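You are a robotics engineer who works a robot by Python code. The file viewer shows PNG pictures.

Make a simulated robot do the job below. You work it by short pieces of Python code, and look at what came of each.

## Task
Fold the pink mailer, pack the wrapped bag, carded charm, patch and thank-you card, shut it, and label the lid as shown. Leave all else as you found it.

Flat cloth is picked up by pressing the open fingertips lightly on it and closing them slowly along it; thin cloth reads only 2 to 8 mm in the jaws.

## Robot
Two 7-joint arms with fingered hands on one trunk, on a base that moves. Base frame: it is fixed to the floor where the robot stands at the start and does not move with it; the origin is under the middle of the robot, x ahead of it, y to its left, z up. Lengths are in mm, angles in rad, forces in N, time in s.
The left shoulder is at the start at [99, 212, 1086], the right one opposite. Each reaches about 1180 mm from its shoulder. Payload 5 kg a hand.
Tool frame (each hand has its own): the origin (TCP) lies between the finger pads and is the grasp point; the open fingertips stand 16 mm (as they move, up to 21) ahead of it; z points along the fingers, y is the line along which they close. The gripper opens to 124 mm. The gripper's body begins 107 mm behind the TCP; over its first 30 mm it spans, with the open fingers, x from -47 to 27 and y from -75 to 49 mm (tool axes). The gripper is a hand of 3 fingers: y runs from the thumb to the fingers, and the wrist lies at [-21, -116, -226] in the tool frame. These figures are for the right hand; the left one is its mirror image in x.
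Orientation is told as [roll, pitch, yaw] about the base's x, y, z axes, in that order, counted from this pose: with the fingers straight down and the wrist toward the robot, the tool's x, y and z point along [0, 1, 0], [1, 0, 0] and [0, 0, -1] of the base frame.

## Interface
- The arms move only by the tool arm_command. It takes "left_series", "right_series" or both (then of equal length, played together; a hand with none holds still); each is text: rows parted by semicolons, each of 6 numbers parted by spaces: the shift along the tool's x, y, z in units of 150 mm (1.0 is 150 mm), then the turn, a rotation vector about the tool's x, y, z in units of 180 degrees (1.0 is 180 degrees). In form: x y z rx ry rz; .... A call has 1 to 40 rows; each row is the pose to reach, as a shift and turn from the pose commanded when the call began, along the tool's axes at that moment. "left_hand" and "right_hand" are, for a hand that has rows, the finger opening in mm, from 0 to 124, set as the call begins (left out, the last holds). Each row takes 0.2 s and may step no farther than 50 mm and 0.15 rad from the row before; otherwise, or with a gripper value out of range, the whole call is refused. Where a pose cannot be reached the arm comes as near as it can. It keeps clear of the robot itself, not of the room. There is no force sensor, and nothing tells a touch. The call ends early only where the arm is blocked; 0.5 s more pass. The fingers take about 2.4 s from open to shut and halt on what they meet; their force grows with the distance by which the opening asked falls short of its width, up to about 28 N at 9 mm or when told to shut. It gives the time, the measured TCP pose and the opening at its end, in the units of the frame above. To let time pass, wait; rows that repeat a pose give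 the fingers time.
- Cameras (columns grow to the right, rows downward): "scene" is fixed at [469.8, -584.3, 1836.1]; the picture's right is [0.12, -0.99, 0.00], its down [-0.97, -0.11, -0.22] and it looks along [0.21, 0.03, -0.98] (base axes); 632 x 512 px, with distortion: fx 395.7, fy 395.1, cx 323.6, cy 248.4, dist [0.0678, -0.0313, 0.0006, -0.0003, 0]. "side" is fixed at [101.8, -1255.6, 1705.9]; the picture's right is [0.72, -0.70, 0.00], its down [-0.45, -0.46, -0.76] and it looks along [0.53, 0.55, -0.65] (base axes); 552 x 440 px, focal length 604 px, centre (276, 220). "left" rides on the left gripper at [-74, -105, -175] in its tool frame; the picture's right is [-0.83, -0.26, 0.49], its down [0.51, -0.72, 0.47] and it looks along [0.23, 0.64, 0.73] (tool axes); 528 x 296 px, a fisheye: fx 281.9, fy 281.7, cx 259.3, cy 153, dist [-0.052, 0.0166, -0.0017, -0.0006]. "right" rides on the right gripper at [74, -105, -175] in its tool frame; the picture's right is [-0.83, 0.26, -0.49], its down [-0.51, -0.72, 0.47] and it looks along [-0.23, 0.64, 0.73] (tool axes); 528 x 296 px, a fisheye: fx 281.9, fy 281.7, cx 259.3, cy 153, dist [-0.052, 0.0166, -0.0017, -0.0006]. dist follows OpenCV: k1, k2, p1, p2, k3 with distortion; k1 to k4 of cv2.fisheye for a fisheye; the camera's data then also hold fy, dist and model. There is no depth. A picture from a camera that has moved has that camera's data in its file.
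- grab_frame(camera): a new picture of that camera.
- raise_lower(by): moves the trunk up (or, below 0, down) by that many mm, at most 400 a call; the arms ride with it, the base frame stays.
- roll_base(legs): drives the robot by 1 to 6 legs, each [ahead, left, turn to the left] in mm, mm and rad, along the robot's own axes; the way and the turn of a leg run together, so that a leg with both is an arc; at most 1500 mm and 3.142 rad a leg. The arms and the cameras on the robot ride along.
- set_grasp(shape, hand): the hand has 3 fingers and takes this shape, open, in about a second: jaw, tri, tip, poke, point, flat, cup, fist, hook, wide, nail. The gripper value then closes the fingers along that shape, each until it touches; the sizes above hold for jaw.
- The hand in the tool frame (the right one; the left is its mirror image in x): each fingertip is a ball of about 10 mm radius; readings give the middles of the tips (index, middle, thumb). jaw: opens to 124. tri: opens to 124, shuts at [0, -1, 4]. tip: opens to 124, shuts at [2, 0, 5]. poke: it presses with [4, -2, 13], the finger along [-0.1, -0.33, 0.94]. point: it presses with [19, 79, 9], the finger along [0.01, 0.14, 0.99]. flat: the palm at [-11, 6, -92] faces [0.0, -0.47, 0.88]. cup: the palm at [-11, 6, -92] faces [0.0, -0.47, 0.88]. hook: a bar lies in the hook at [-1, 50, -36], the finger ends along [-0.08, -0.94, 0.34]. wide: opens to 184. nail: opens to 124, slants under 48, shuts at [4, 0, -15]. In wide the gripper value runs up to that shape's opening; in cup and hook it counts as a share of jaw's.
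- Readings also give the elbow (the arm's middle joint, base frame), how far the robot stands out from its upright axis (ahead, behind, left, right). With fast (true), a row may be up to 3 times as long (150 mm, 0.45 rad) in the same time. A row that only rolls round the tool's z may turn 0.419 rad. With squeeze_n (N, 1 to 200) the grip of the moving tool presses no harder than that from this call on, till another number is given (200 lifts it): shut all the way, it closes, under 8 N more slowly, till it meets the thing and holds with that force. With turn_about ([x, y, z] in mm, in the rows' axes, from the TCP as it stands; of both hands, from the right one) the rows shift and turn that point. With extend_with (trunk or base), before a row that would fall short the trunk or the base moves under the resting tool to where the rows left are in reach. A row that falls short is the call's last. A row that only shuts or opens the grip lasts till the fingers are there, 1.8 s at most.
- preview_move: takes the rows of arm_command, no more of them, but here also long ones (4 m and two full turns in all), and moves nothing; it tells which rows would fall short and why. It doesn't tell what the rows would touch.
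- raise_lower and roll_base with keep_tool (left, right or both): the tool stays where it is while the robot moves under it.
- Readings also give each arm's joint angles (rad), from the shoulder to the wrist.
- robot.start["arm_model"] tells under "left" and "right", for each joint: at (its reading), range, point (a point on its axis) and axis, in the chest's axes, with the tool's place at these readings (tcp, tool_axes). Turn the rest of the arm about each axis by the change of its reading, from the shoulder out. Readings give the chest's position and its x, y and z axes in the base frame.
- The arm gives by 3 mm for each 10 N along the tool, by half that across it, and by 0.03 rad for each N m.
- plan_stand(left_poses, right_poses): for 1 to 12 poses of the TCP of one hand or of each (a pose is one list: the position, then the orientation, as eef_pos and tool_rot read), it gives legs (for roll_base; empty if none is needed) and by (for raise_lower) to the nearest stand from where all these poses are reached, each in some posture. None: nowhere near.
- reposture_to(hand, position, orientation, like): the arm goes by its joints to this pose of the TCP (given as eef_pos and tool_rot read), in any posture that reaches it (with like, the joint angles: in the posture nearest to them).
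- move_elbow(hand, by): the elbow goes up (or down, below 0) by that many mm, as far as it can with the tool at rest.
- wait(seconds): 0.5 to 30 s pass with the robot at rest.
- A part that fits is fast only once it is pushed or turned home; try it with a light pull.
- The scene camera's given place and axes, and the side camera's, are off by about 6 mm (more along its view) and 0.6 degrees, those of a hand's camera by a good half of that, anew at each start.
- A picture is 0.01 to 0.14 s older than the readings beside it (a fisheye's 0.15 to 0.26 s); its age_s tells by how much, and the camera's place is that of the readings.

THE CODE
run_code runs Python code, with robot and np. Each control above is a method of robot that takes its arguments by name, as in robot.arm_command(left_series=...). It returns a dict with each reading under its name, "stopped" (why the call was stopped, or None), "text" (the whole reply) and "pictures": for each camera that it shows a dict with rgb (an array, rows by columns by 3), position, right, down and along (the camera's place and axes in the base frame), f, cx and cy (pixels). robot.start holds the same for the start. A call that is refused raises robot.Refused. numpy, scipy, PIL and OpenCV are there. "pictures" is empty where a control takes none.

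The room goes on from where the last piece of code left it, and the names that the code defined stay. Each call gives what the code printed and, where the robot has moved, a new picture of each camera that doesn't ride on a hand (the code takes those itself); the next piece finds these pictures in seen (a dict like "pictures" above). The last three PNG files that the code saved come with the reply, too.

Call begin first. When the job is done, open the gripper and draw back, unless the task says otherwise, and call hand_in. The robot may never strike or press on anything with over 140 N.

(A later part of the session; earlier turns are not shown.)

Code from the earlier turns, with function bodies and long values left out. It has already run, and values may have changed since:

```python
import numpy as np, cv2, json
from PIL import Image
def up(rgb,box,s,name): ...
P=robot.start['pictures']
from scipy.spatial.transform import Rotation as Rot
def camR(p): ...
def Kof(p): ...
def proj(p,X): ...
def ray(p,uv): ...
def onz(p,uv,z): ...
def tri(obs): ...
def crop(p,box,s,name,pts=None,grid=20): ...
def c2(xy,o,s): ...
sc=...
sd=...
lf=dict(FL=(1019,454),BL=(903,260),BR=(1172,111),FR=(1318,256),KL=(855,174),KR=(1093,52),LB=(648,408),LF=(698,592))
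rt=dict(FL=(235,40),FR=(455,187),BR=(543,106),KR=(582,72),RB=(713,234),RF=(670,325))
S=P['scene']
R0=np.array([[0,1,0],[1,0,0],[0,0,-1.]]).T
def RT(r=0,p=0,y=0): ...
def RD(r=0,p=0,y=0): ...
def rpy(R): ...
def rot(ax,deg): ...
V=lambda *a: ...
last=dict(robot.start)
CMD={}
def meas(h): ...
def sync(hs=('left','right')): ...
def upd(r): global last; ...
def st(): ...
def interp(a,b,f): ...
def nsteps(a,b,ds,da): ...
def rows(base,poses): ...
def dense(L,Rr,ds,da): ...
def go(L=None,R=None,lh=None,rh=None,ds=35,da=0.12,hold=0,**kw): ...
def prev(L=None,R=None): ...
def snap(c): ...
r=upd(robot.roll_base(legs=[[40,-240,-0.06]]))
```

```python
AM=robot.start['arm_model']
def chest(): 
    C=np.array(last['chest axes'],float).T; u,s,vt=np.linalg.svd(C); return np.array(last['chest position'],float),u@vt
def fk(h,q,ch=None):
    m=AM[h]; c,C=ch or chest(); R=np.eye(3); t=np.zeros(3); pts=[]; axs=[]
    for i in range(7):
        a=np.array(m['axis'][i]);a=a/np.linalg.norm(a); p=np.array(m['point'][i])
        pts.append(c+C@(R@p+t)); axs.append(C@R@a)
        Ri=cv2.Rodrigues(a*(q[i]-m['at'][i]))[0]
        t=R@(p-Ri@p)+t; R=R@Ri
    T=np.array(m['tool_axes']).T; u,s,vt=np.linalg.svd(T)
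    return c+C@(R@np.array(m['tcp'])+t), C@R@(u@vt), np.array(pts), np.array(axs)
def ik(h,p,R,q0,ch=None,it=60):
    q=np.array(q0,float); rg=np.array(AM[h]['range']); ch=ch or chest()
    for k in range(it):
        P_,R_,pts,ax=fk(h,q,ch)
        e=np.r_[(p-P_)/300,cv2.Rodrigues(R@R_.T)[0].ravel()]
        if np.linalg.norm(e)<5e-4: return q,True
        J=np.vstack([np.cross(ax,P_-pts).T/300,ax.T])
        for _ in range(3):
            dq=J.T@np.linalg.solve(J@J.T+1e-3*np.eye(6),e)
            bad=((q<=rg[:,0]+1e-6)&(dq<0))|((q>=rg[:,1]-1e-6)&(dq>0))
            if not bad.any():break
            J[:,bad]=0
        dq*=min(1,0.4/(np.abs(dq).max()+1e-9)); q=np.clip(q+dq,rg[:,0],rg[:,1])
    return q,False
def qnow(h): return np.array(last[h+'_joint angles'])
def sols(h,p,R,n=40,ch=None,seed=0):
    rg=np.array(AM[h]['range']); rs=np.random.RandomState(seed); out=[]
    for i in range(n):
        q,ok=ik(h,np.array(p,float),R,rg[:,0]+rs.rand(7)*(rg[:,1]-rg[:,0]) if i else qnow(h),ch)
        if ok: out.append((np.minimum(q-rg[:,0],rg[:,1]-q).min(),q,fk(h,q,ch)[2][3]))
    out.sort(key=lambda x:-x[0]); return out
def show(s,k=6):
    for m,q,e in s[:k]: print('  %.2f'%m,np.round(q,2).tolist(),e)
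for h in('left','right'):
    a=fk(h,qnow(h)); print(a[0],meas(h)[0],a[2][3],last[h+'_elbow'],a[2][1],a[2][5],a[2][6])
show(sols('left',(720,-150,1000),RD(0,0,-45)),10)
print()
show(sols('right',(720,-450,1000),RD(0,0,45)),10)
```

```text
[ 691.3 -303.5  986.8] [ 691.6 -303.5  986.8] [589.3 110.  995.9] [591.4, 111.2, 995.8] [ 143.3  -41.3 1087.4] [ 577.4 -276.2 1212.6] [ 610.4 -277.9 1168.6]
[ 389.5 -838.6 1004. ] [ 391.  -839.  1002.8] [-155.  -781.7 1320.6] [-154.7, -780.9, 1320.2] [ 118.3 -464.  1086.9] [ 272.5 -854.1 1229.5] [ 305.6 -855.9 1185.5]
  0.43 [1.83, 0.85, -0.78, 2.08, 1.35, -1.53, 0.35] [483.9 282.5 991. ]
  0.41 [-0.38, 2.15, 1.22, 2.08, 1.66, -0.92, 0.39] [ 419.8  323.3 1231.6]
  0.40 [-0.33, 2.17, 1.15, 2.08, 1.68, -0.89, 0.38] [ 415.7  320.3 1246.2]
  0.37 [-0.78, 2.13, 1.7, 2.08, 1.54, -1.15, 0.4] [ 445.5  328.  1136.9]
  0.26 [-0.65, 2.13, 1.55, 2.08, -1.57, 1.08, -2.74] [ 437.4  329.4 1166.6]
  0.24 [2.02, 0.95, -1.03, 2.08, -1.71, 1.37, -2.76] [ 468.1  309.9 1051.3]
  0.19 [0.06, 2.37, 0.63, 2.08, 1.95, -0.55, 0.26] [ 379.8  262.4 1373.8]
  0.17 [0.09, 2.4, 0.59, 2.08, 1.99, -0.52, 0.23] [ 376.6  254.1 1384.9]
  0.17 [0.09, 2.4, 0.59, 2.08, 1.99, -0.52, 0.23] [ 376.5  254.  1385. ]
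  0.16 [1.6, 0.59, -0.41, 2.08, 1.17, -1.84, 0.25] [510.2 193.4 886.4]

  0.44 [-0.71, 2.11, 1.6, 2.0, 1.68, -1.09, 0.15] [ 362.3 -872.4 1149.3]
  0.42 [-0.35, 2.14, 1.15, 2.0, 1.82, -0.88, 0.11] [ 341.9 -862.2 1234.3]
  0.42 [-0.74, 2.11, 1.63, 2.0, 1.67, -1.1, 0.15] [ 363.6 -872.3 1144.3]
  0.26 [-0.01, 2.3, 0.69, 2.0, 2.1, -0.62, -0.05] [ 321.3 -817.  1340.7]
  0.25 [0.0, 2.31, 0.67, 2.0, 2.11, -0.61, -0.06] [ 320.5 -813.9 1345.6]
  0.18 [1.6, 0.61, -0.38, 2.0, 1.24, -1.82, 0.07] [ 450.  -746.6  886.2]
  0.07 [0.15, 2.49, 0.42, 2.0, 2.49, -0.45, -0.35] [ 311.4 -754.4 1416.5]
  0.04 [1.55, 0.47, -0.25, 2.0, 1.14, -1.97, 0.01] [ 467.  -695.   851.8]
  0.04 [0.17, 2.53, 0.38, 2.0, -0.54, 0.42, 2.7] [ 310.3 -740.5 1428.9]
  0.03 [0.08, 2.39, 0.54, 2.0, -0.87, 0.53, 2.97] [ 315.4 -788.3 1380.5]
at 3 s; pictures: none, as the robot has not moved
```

```python
r=upd(robot.raise_lower(by=120)); print(r['text']); sync()
def repost(h,p,R,like=None):
    a=dict(hand=h,position=[float(x) for x in p],orientation=[float(x) for x in rpy(R)])
    if like is not None:a['like']=[float(x) for x in like]
    r=upd(robot.reposture_to(**a)); 
    if r['stopped']: print('STOPPED',r['stopped']); sync([h])
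    else: CMD[h]=(np.array(p,float),R)
    return r
show(sols('left',(720,-120,1100),RD(0,0,-30)),10)
print()
show(sols('right',(650,-600,1100),RD(0,0,0)),10)
```

```text
clock: 4.7
left_eef_pos: [692.4, -300.6, 1105.0]
left_tool_rot: [0.001, 0.005, -0.06]
left_width: 123.5
left_shape: jaw
left_fingertips: [[-8.8, 71.1, 3.0], [15.9, 70.8, 5.5], [0.0, -71.8, 2.1]]
left_joint angles: [1.831, 0.422, -0.965, 2.08, 0.867, -2.011, 1.236]
left_elbow: [573.1, 103.7, 1101.3]
right_eef_pos: [390.8, -836.2, 1123.5]
right_tool_rot: [0.002, 0.004, -0.056]
right_width: 123.9
right_shape: jaw
right_fingertips: [[9.2, 71.1, 3.5], [-15.7, 72.1, 4.5], [0.4, -71.9, 1.7]]
right_joint angles: [1.497, 2.332, -0.937, 2.272, 1.955, -0.801, 0.058]
right_elbow: [-164.3, -812.0, 1392.3]
trunk travel left (down, up): [-395.0, 168.0]
robot x, y, heading: [34.3, -243.4, -0.056]
stands out: [758.0, 272.0, 469.0, 678.0]
chest position: [95.6, -247.8, 1209.1]
chest axes: [[0.8637, -0.0511, -0.5015], [0.0591, 0.9983, 0.0], [0.5006, -0.0296, 0.8652]]
  0.41 [1.68, 0.86, -0.75, 2.1, 1.2, -1.59, 0.55] [ 458.5  290.3 1090.7]
  0.41 [1.94, 0.98, -1.09, 2.1, -1.84, 1.39, -2.52] [ 438.5  324.9 1171.5]
  0.40 [-0.39, 2.16, 1.08, 2.1, 1.5, -0.93, 0.71] [ 390.5  326.7 1364.1]
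  0.33 [-0.82, 2.11, 1.6, 2.1, -1.75, 1.18, -2.47] [ 416.3  338.9 1260.7]
  0.23 [1.53, 0.71, -0.52, 2.1, -2.05, 1.78, -2.67] [ 474.6  240.6 1023.4]
  0.23 [-0.07, 2.34, 0.65, 2.1, 1.64, -0.64, 0.71] [ 363.2  278.6 1470.5]
  0.21 [-0.94, 2.11, 1.74, 2.1, 1.37, -1.24, 0.66] [ 423.1  337.  1234. ]
  0.19 [1.5, 0.68, -0.48, 2.1, 1.06, -1.81, 0.45] [ 477.6  228.6 1011.3]
  0.16 [-0.01, 2.4, 0.55, 2.1, 1.7, -0.56, 0.69] [ 355.9  257.9 1498.7]
  0.13 [1.47, 0.61, -0.41, 2.1, -2.12, 1.88, -2.73] [482.4 206.1 990.8]

  0.31 [2.26, 1.32, -1.45, 2.21, -1.85, 1.34, -2.28] [ 224.  -922.8 1229.2]
  0.31 [0.21, 2.09, 0.39, 2.21, 1.45, -0.86, 0.96] [ 184.7 -874.5 1425.9]
  0.31 [0.25, 2.15, 0.32, 2.21, 1.48, -0.8, 0.97] [ 182.8 -861.1 1449.5]
  0.31 [0.22, 2.1, 0.38, 2.21, 1.46, -0.85, 0.97] [ 184.4 -872.8 1429.2]
  0.31 [-0.26, 1.86, 1.0, 2.21, 1.35, -1.17, 0.9] [ 205.  -916.9 1302.3]
  0.31 [0.05, 1.96, 0.62, 2.21, 1.4, -1.02, 0.94] [ 192.8 -901.1 1364.1]
  0.26 [1.4, 1.05, -0.39, 2.21, 1.11, -1.74, 0.71] [ 287.6 -881.1 1064.8]
  0.26 [1.39, 1.05, -0.38, 2.21, 1.11, -1.75, 0.7] [ 288.4 -880.1 1063. ]
  0.23 [1.37, 1.02, -0.34, 2.21, -2.05, 1.78, -2.45] [ 294.7 -872.9 1050.3]
  0.21 [-0.94, 1.83, 1.76, 2.21, 1.29, -1.36, 0.85] [ 226.2 -922.6 1222.2]
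at 5 s; pictures: scene, side
```

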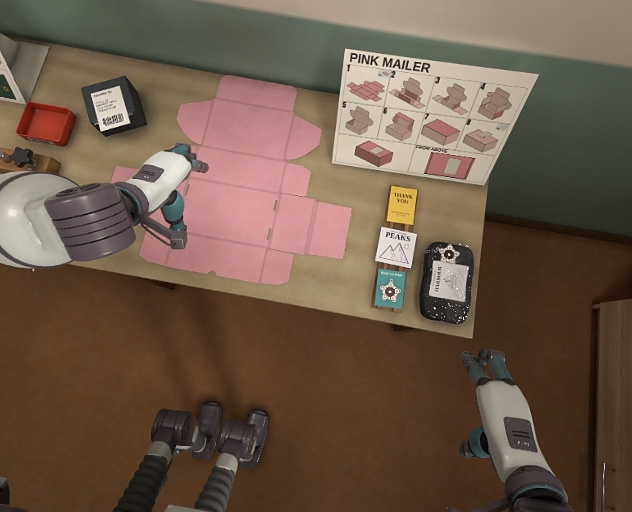

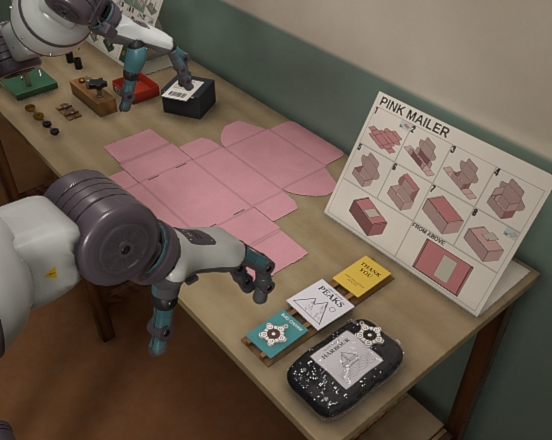

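```python
print(tri([(S,(345,48.5)),(P['side'],(379,90.7))]),tri([(S,(332,163)),(P['side'],(323.7,212))]),tri([(S,(483.5,184.5)),(P['side'],(477.5,316))]))
go(L=((700,-60,1080),RD(0,0,-20)),R=((620,-820,1100),RD(0,0,-3)),rh=10,lh=10); st()
r=upd(robot.move_elbow(hand='left',by=120)); print(last['left_elbow'],qnow('left'))
go(R=((850,-860,1010),RD(0,-15,-3))); st()
a=snap('right'); crop(a,(0,0,528,296),2.5,'a.png'); b=snap('left'); crop(b,(0,0,528,296),2.5,'b.png')
CAL=[('right',a),('left',b)]
```

```text
(array([1096.4, -558. , 1062.1]), [0.0, 0.0]) (array([ 942.6, -552.1,  801.8]), [0.1, 0.1]) (array([ 927.5, -973.3,  797.1]), [0.8, 0.8])
left [ 698.   -60.9 1080.7] [  0.3  -0.4 -19.8] w 15.5 jaw err [-2.  -0.9  0.7] 0.5
right [ 619.1 -824.3 1100.2] [-0.2 -0.1 -2.9] w 15.5 jaw err [-0.9 -4.3  0.2] 0.2
t 6.6 stopped None
[363.7, 374.2, 1252.8] [ 2.3  1.2 -1.6  2.2  1.3 -1.2  0.8]
left [ 698.5  -61.7 1081.6] [  0.3  -0.4 -19.8] w 8.3 jaw err [-1.5 -1.7  1.6] 0.5
right [ 849.5 -862.7 1015.4] [  0.1 -15.1  -3. ] w 9.6 jaw err [-0.5 -2.7  5.4] 0.1
t 11.9 stopped None
at 12 s; pictures: scene, side, a.png, b.png
```

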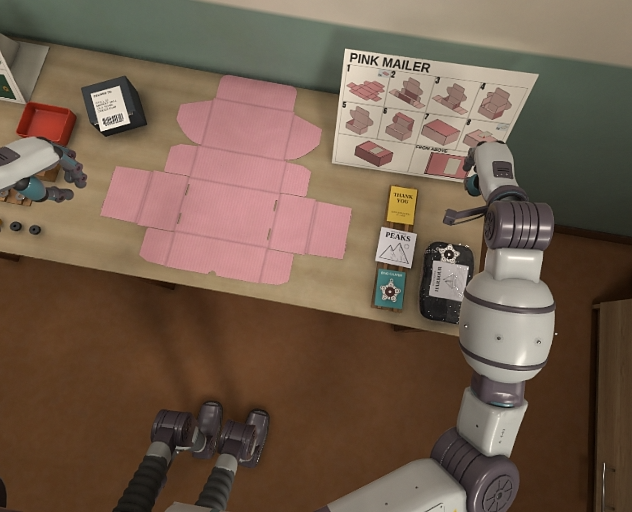

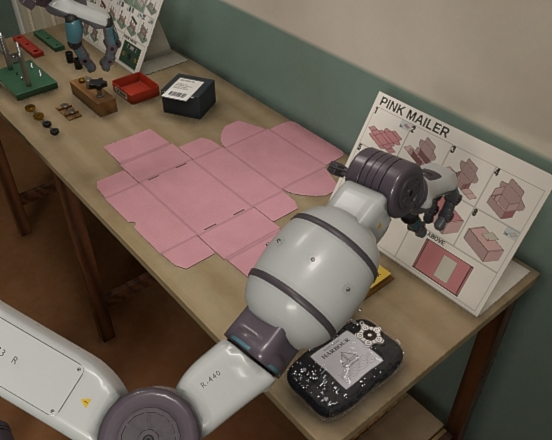

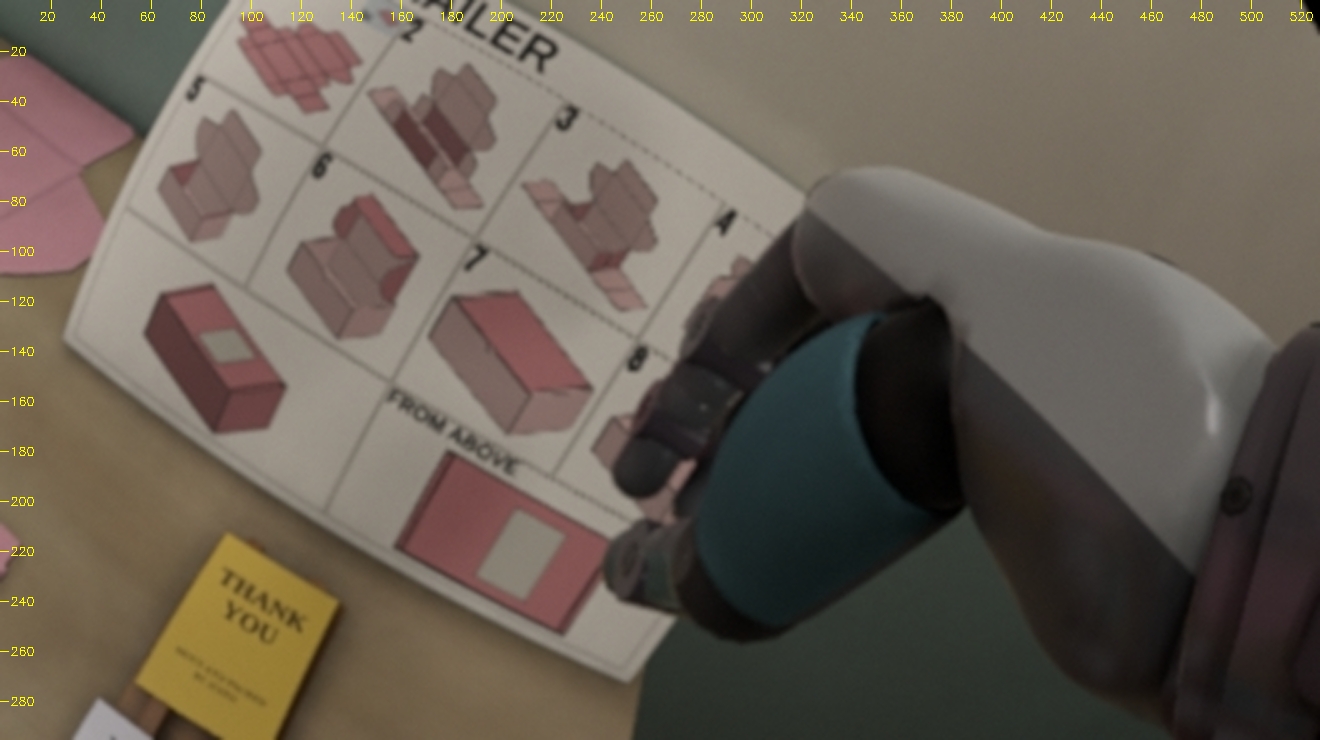

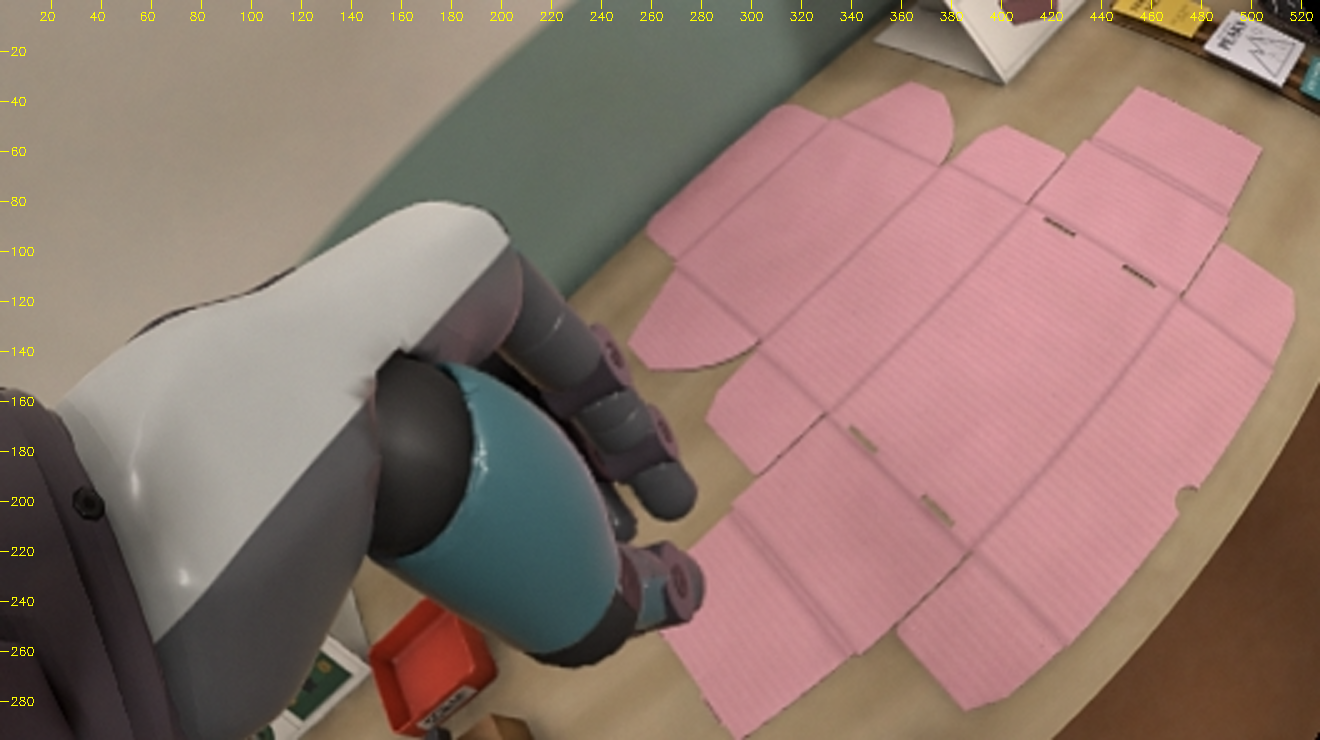

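```python
r=upd(robot.wait(seconds=1)); st()
def rectify(p,O,U,W,w,h,s):
    uu,vv=np.meshgrid((np.arange(int(w*s))+.5)/s,(np.arange(int(h*s))+.5)/s)
    X=O+uu[...,None]*U+vv[...,None]*W
    m=proj(p,X.reshape(-1,3)).reshape(uu.shape+(2,)).astype(np.float32)
    return cv2.remap(p['rgb'],m[...,0],m[...,1],cv2.INTER_CUBIC)
TLs=V(1096.4,-558,1062.1);BLs=V(942.6,-552.1,801.8);BRs=V(926,-973.5,801.8)
U=(BRs-BLs)/np.linalg.norm(BRs-BLs);W=(BLs-TLs)/np.linalg.norm(BLs-TLs)
Image.fromarray(rectify(a,TLs-10*U,U,W,440,310,3)).save('a.png')
Image.fromarray(rectify(P['side'],TLs-10*U,U,W,440,310,3)).save('b.png')
```

```text
left [ 698.8  -61.7 1081.4] [  0.3  -0.4 -19.8] w 8.3 jaw err [-1.2 -1.7  1.4] 0.5
right [ 849.7 -862.6 1015.2] [  0.1 -15.1  -3. ] w 9.6 jaw err [-0.3 -2.6  5.2] 0.1
t 12.9 stopped None
at 13 s; pictures: scene, side, a.png, b.png
```

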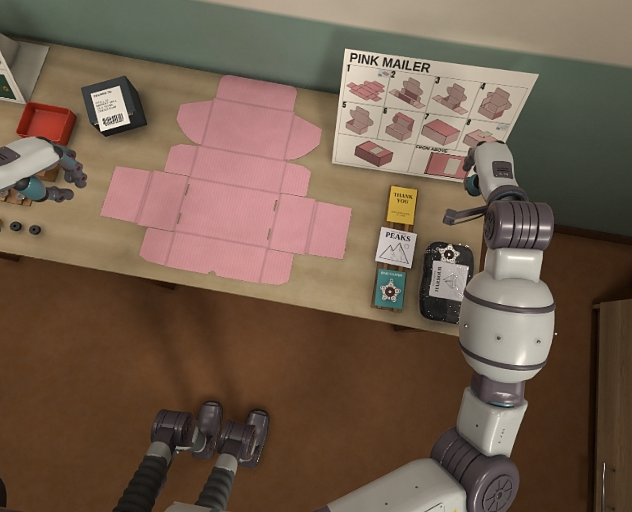

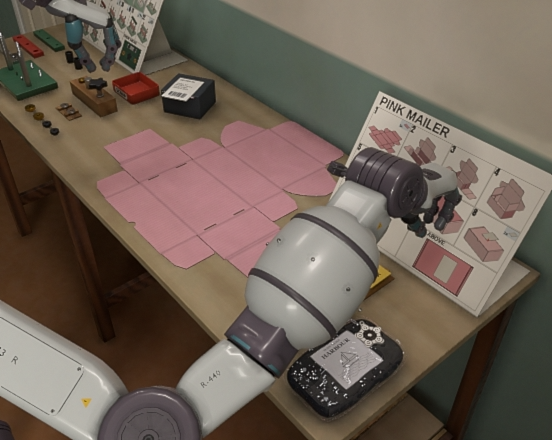

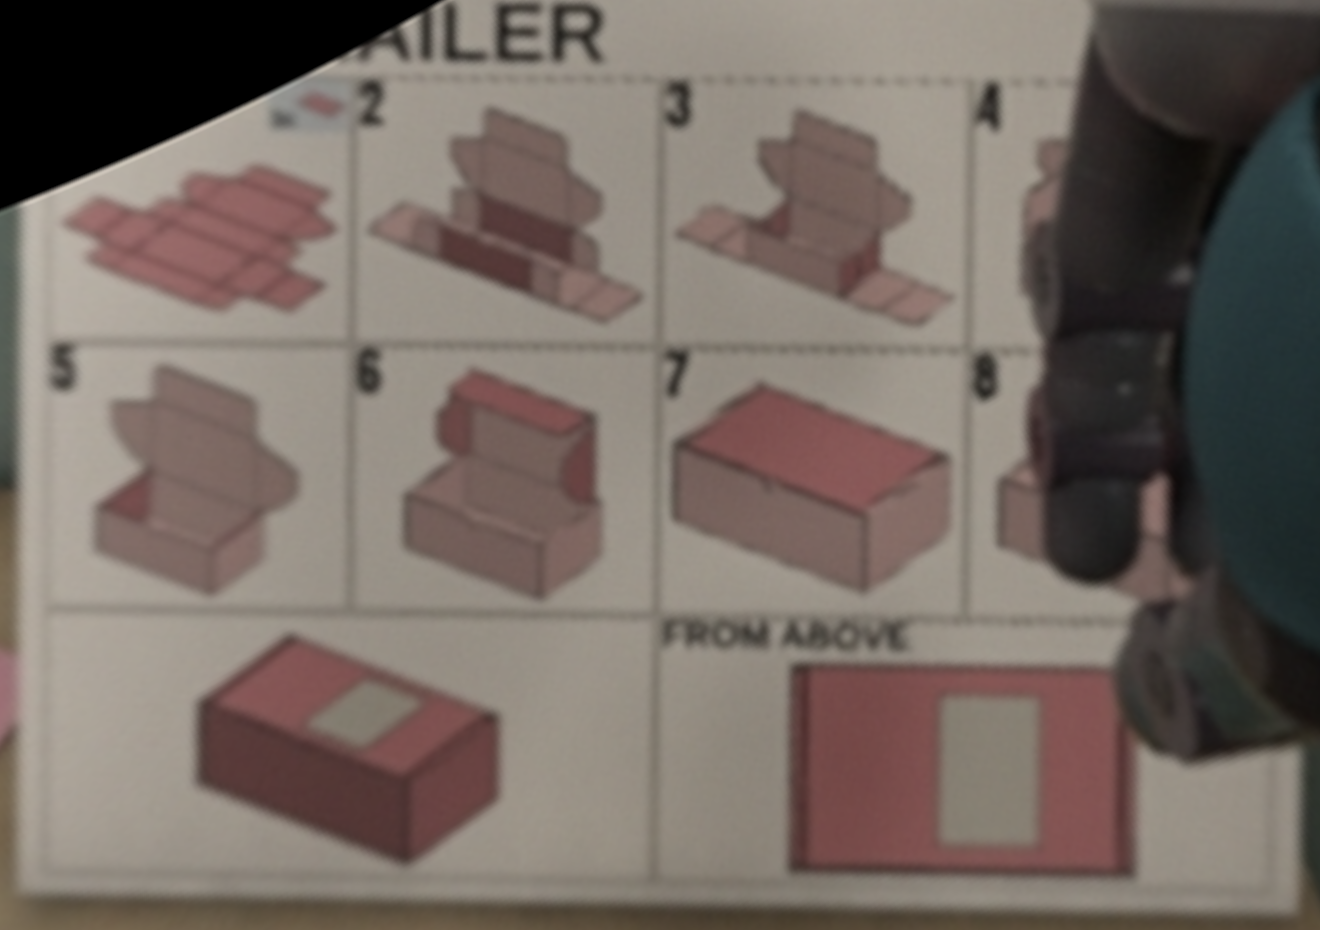

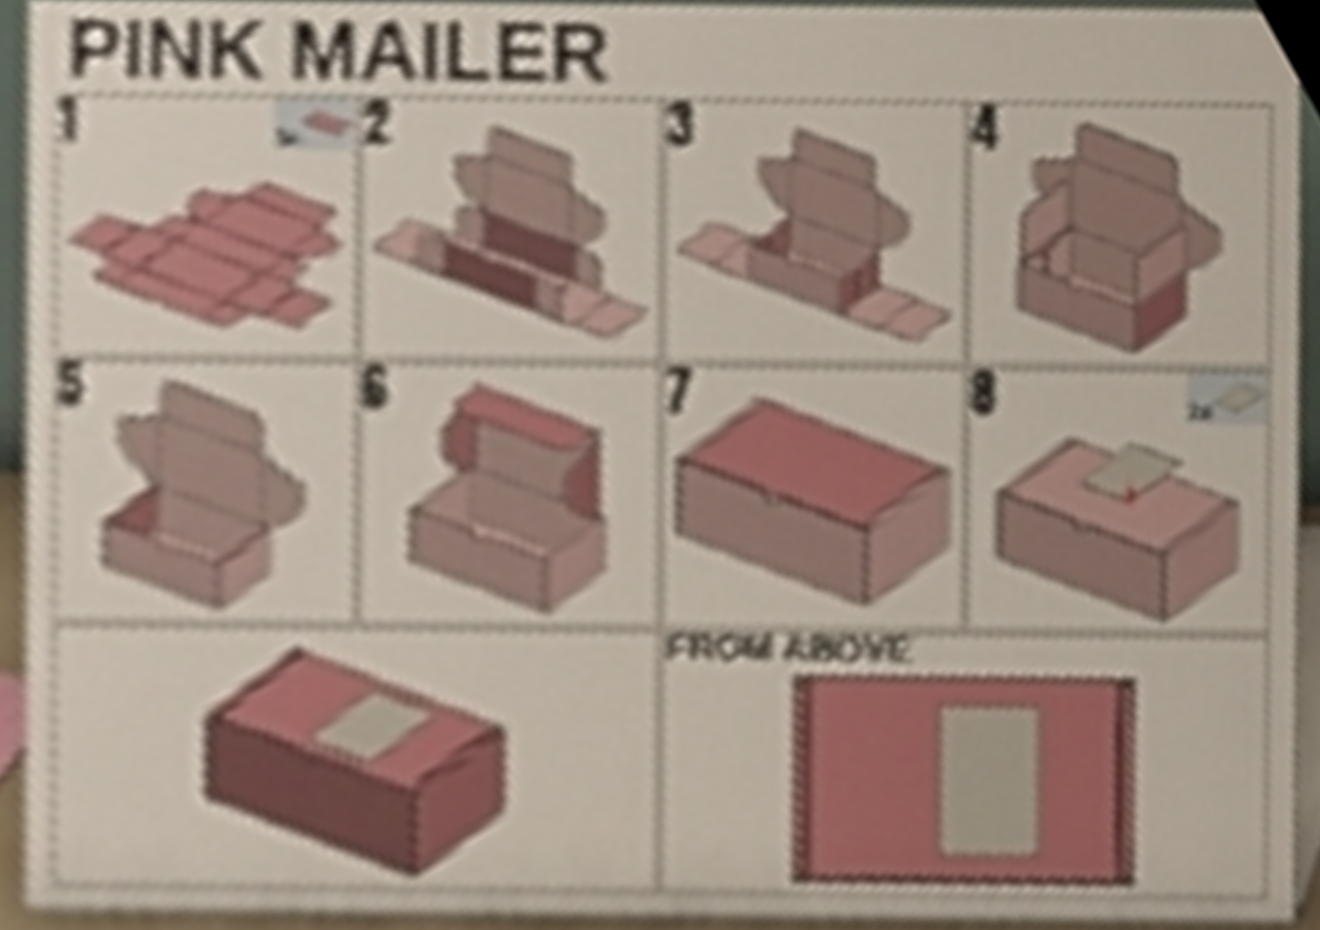

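```python
def fix(hs=('left','right')):
    tg={h:CMD[h] for h in hs}; sync(hs)
    go(L=tg.get('left'),R=tg.get('right'))
def topview(p,x0,x1,y0,y1,z,s,grid=50):
    im=rectify(p,V(x1,y1,z),V(0,-1,0),V(-1,0,0),y1-y0,x1-x0,s).copy()
    for y in range(int(np.ceil(y0/grid))*grid,int(y1),grid):
        X=int((y1-y)*s); cv2.line(im,(X,0),(X,8),(255,255,0),1); cv2.putText(im,str(y),(X-14,20),0,.4,(255,255,0),1)
    for x in range(int(np.ceil(x0/grid))*grid,int(x1),grid):
        Y=int((x1-x)*s); cv2.line(im,(0,Y),(8,Y),(255,255,0),1); cv2.putText(im,str(x),(10,Y+4),0,.4,(255,255,0),1)
    return im
def save(im,n): Image.fromarray(im).save(n)
go(R=[((700,-800,1080),RD(0,0,-3)),((720,-520,1050),RD(0,0,15))]); fix(); st()
a2=snap('right'); b2=snap('left'); CAL+=[('right',a2),('left',b2)]
crop(a2,(0,0,528,296),2.5,'a.png')
save(topview(b2,540,1200,-660,90,803,1.6),'b.png'); save(topview(a2,540,1200,-660,90,803,1.6),'c.png')
```

```text
left [ 700.7  -59.9 1080.5] [ -0.1   0.2 -20.3] w 8.3 jaw err [0.7 0.1 0.5] 0.4
right [ 718.3 -520.3 1048.9] [ 0.2 -0.2 14.7] w 9.6 jaw err [-1.7 -0.3 -1.1] 0.4
t 17.0 stopped None
at 17 s; pictures: scene, side, a.png, b.png, c.png
```

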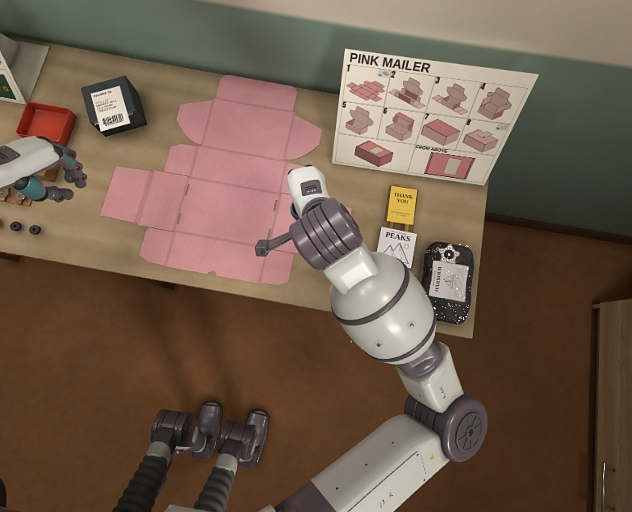

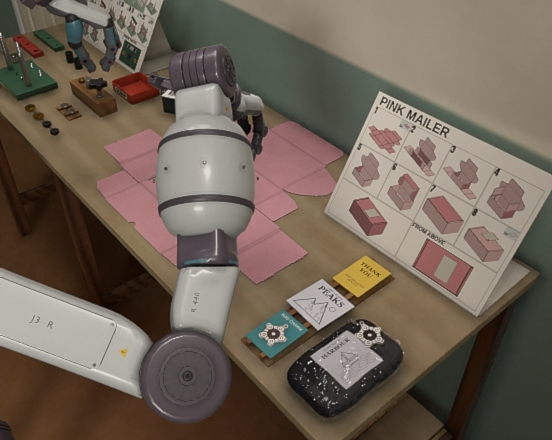

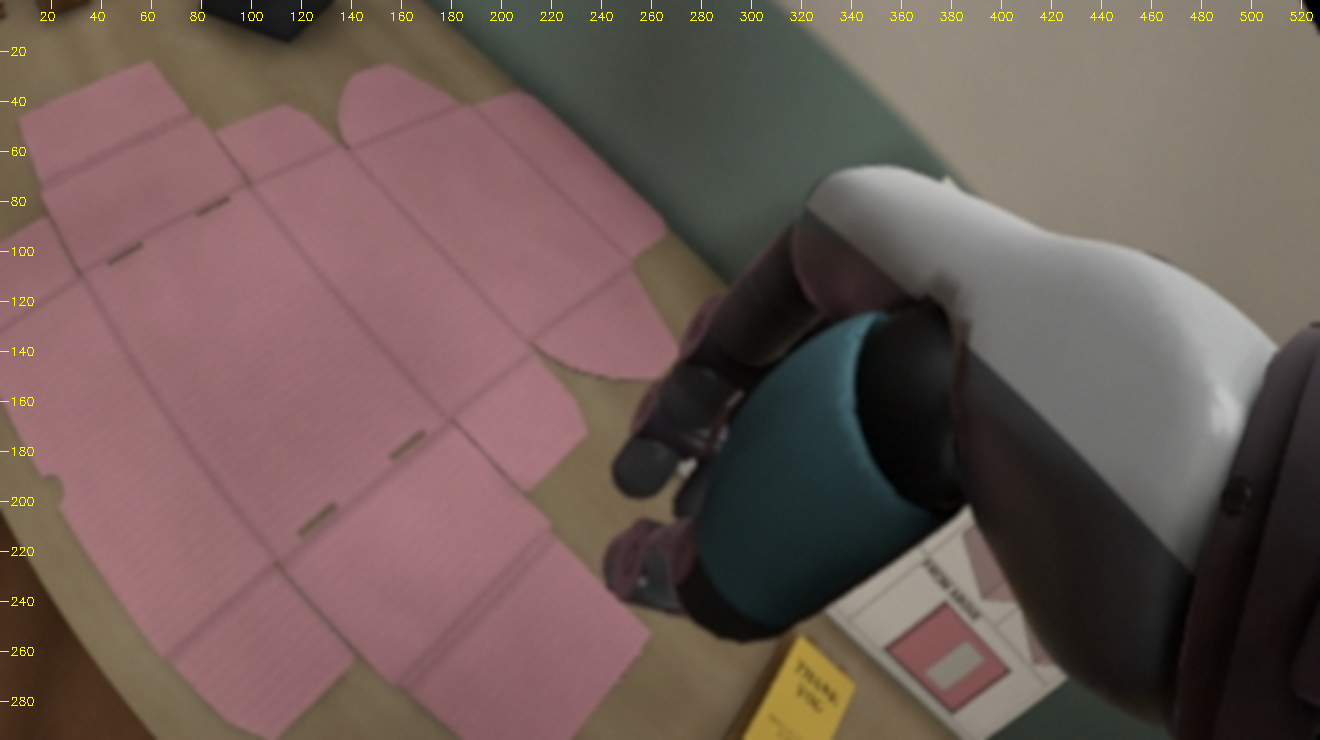

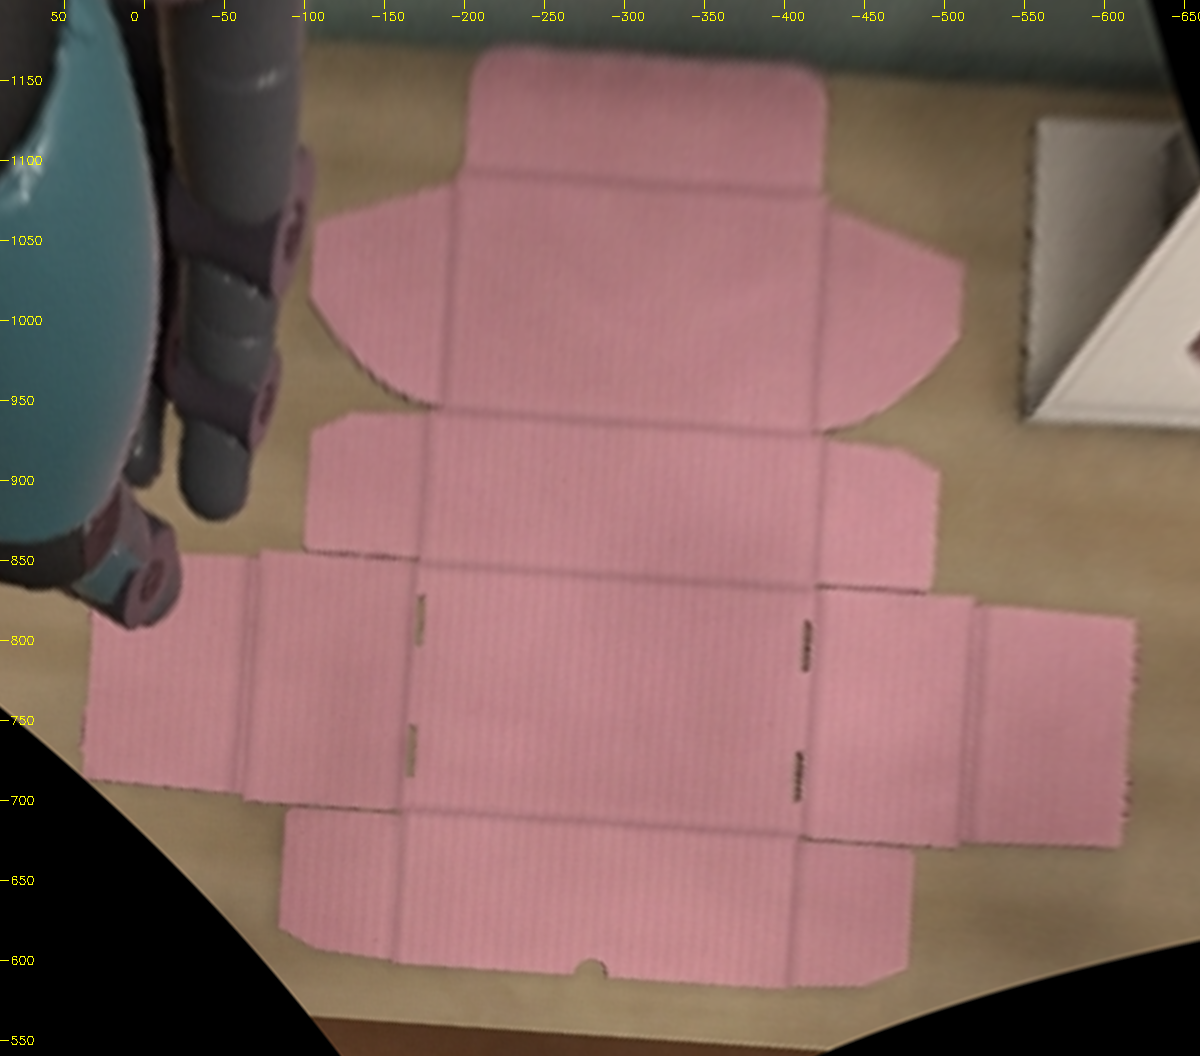

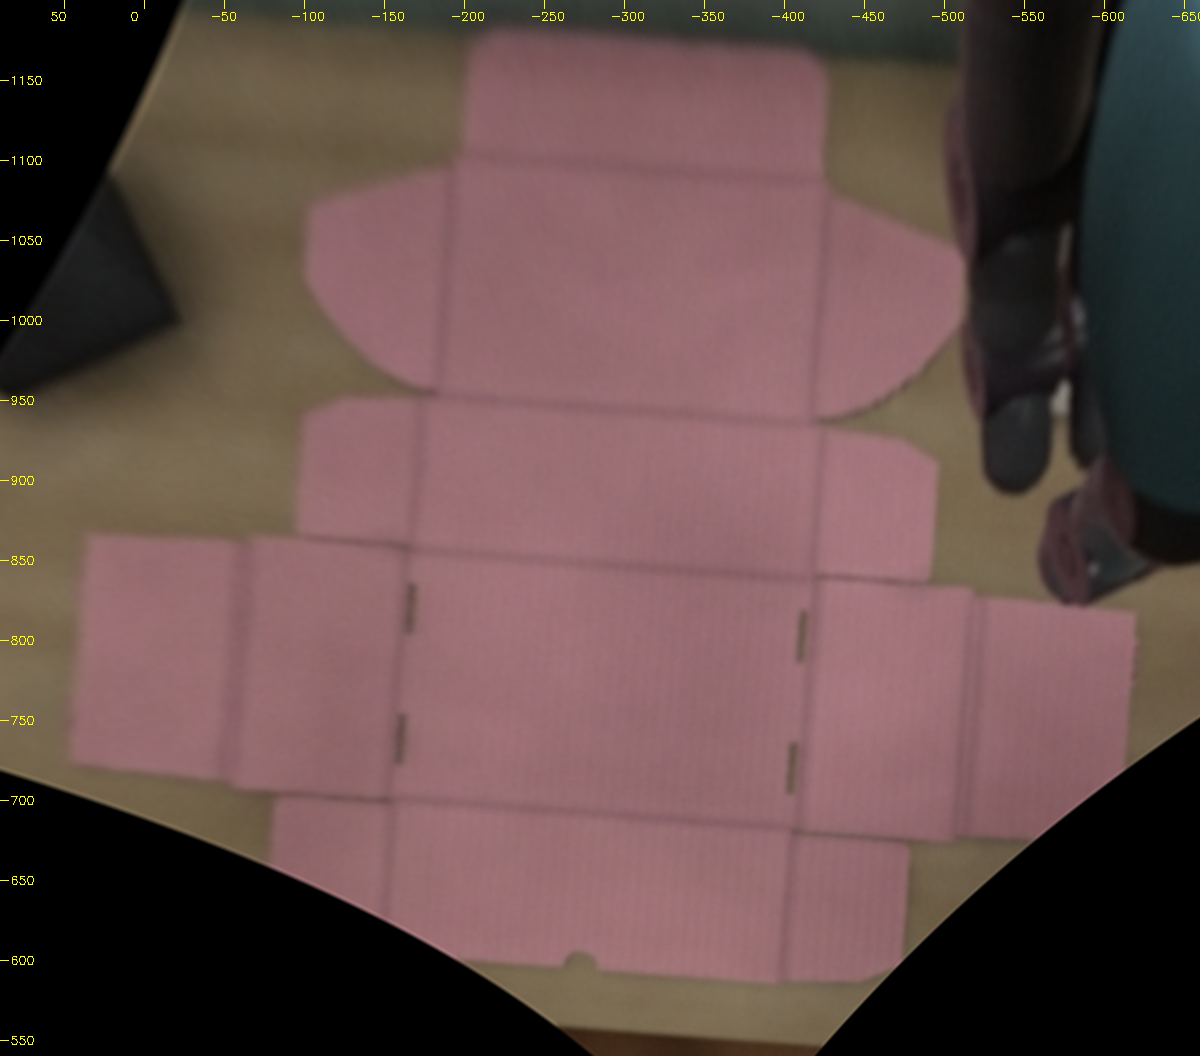

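```python
def shape(h,s): 
    r=upd(robot.set_grasp(shape=s,hand=h)); return r
def grip(h,w,n=1,**kw):
    go(**{'L' if h=='left' else 'R':CMD[h],('lh' if h=='left' else 'rh'):w},hold=n-1,**kw)
tl=(V(740,-190,1000),RD(0,-45,-70)); tr=(V(620,-330,1020),RD(0,0,0))
for h,t in(('left',tl),('right',tr)):
    q,ok=ik(h,*t,qnow(h)); print(ok,np.round(q,2).tolist(),fk(h,q)[2][3])
go(L=tl); CAL.append(('left',snap('left'))); go(R=tr); fix(); st()
ims=[]
def shot(lbl):
    p=snap('left'); print(lbl,last['right_width'],last['right_fingertips'])
    im=crop(p,(280,0,528,260),2,None,grid=0); cv2.putText(im,lbl,(5,20),0,.7,(255,255,0),2); ims.append(im); return p
for w in (60,0): grip('right',w); p=shot('jaw %d'%w)
shape('right','nail')
for w in (60,40,20,0): grip('right',w); shot('nail %d'%w)
save(np.vstack([np.hstack(ims[:3]),np.hstack(ims[3:6])]),'a.png'); crop(p,(0,0,528,296),2.5,'b.png')
```

```text
True [1.41, 1.07, -1.01, 1.96, 2.32, -0.43, -1.07] [ 361.   353.4 1057.3]
True [1.52, 0.57, -0.85, 2.35, 0.75, -2.01, 1.15] [ 450.3 -717.1 1001.5]
left [ 739.8 -190.1 1001.9] [ -0.4 -45.  -69.8] w 8.4 jaw err [-0.2 -0.1  1.9] 0.3
right [ 620.6 -330.6 1020.6] [-0.2  0.2  0.1] w 9.6 jaw err [ 0.6 -0.6  0.6] 0.2
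t 23.7 stopped None
jaw 60 57.8 [[8.3, 38.7, 5.6], [-16.6, 39.7, 5.0], [-0.1, -40.3, 2.8]]
jaw 0 0.1 [[7.5, 6.0, 5.0], [-14.3, 6.2, 5.5], [-0.5, -9.5, 4.1]]
nail 60 60.8 [[1.2, 39.1, -4.4], [-12.8, -3.6, -57.2], [0.3, -39.7, -6.2]]
nail 40 39.6 [[3.7, 30.3, -13.9], [-12.8, -3.6, -57.2], [3.7, -31.4, -16.2]]
nail 20 21.4 [[4.9, 19.1, -15.3], [-12.8, -3.6, -57.2], [2.7, -21.6, -16.7]]
nail 0 0.0 [[5.9, 7.8, -14.3], [-12.8, -3.6, -57.2], [2.4, -9.0, -15.4]]
at 35 s; pictures: scene, side, a.png, b.png
```

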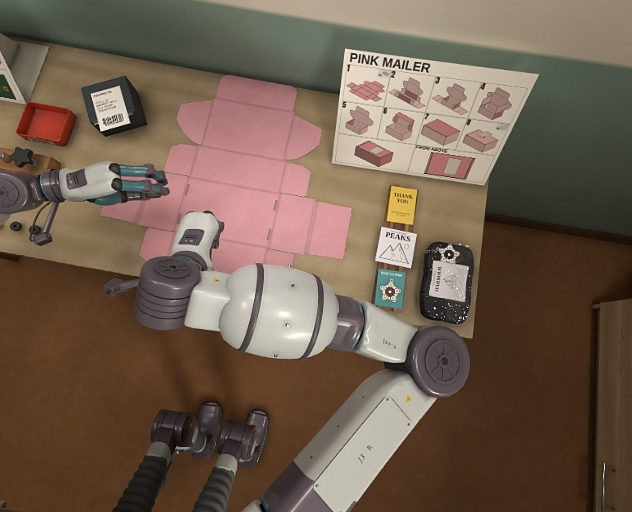

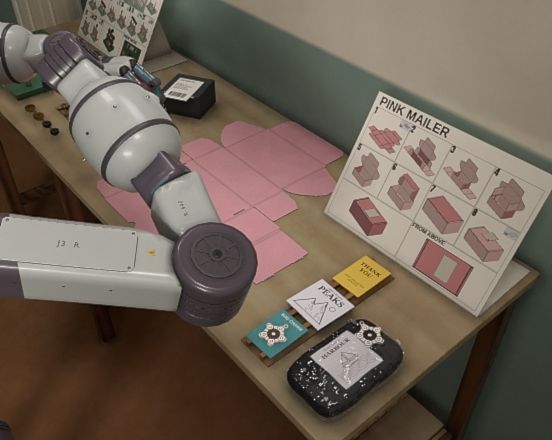

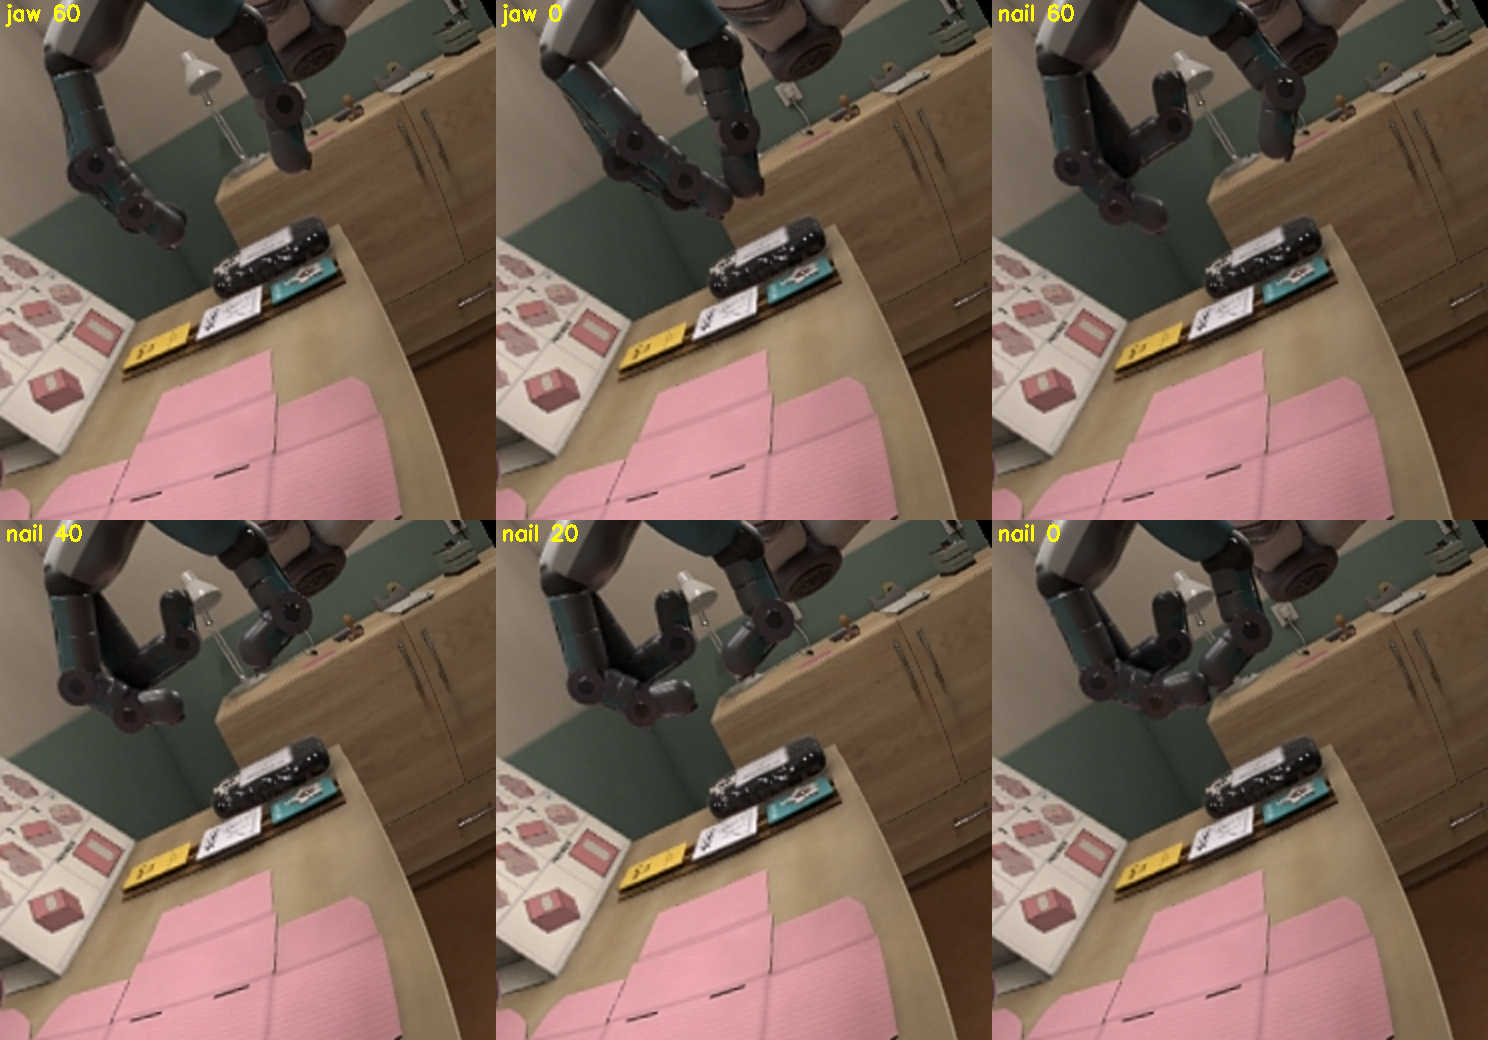

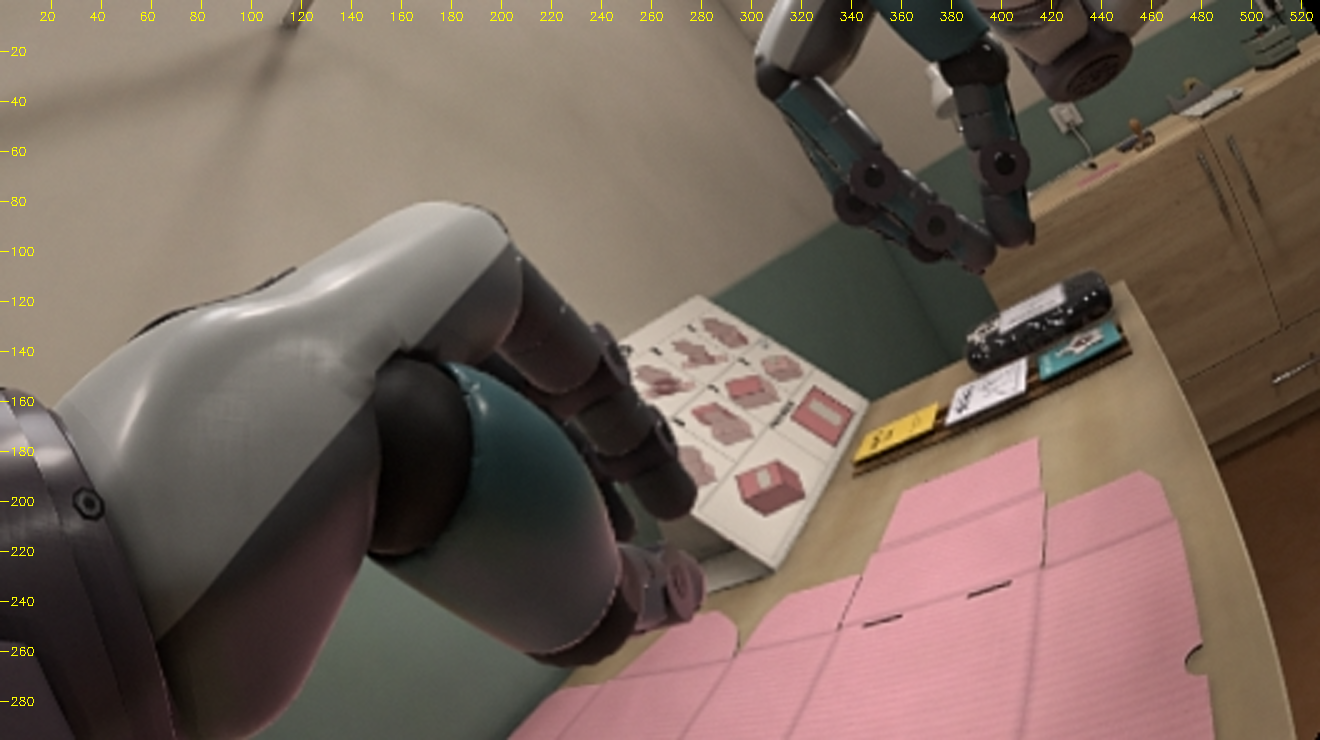

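```python
def toolview(p,h,xt=5,y0=-90,y1=110,z0=-130,z1=40,s=2.5):
    P_,R_=meas(h)
    O=P_+R_@V(xt,y1,z0)
    im=rectify(p,O,-R_[:,1],R_[:,2],y1-y0,z1-z0,s).copy()
    im=np.clip((im/255.)**0.7*255,0,255).astype(np.uint8)
    for y in range(int(np.ceil(y0/20))*20,y1,20):
        X=int((y1-y)*s); cv2.line(im,(X,im.shape[0]-8),(X,im.shape[0]),(255,255,0),1); cv2.putText(im,str(y),(X-10,im.shape[0]-12),0,.35,(255,255,0),1)
    for z in range(int(np.ceil(z0/20))*20,z1,20):
        Y=int((z-z0)*s); cv2.line(im,(0,Y),(8,Y),(255,255,0),1); cv2.putText(im,str(z),(10,Y+4),0,.35,(255,255,0),1)
    for t in last[h+'_fingertips']: cv2.circle(im,(int((y1-t[1])*s),int((t[2]-z0)*s)),2,(0,255,0),-1)
    return im
go(R=((600,-290,975),RD(0,0,0))); st(); print(last['right_elbow'])
ims=[]; HP={}
def shot(lbl):
    p=snap('left'); print(lbl,last['right_width'],last['right_fingertips'])
    im=toolview(p,'right'); cv2.putText(im,lbl,(45,20),0,.7,(255,255,0),2); ims.append(im); HP[lbl]=(p,meas('right'),last['right_fingertips']); return p
shot('nail 0'); grip('right',40); shot('nail 40')
shape('right','tip'); grip('right',40); shot('tip 40'); grip('right',0); shot('tip 0')
shape('right','jaw'); grip('right',40); shot('jaw 40'); grip('right',0); shot('jaw 0')
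shape('right','poke'); shot('poke'); 
shape('right','point'); shot('point'); 
shape('right','jaw'); shot('jaw 124')
save(np.vstack([np.hstack(ims[i:i+3]) for i in(0,3,6)]),'a.png')
```

```text
left [ 739.7 -189.7 1001.6] [ -0.4 -45.  -69.8] w 8.4 jaw err [-0.3  0.3  1.6] 0.3
right [ 599.4 -290.2  974. ] [-0.3  0.2 -0.1] w 0.0 nail err [-0.6 -0.2 -1. ] 0.3
t 35.4 stopped None
[469.0, -736.8, 1084.6]
nail 0 0.0 [[7.1, 5.6, -14.9], [-12.9, -4.6, -68.9], [2.2, -8.3, -17.3]]
nail 40 40.5 [[4.7, 29.8, -14.8], [-13.4, -4.6, -56.0], [3.1, -31.3, -16.2]]
tip 40 36.6 [[1.5, 25.2, 4.0], [-13.3, -5.5, -57.8], [0.2, -26.9, 4.0]]
tip 0 0.0 [[4.1, 7.0, 6.3], [-13.4, -5.2, -57.2], [-0.2, -8.9, 3.9]]
jaw 40 37.9 [[7.9, 29.8, 5.2], [-15.9, 28.4, 4.8], [0.3, -29.4, 3.6]]
jaw 0 0.0 [[9.2, 6.1, 5.1], [-16.1, 4.9, 3.7], [-0.1, -7.1, 3.1]]
poke 0.0 [[2.3, 7.8, 6.3], [-13.1, -4.0, -50.5], [12.3, -0.6, -46.1]]
point 0.0 [[18.9, 79.7, -0.5], [-14.7, -10.0, -62.8], [22.3, 41.2, -32.9]]
jaw 124 113.3 [[9.2, 67.6, 4.7], [-15.6, 60.7, 4.7], [2.7, -65.0, 4.7]]
at 51 s; pictures: scene, side, a.png
```

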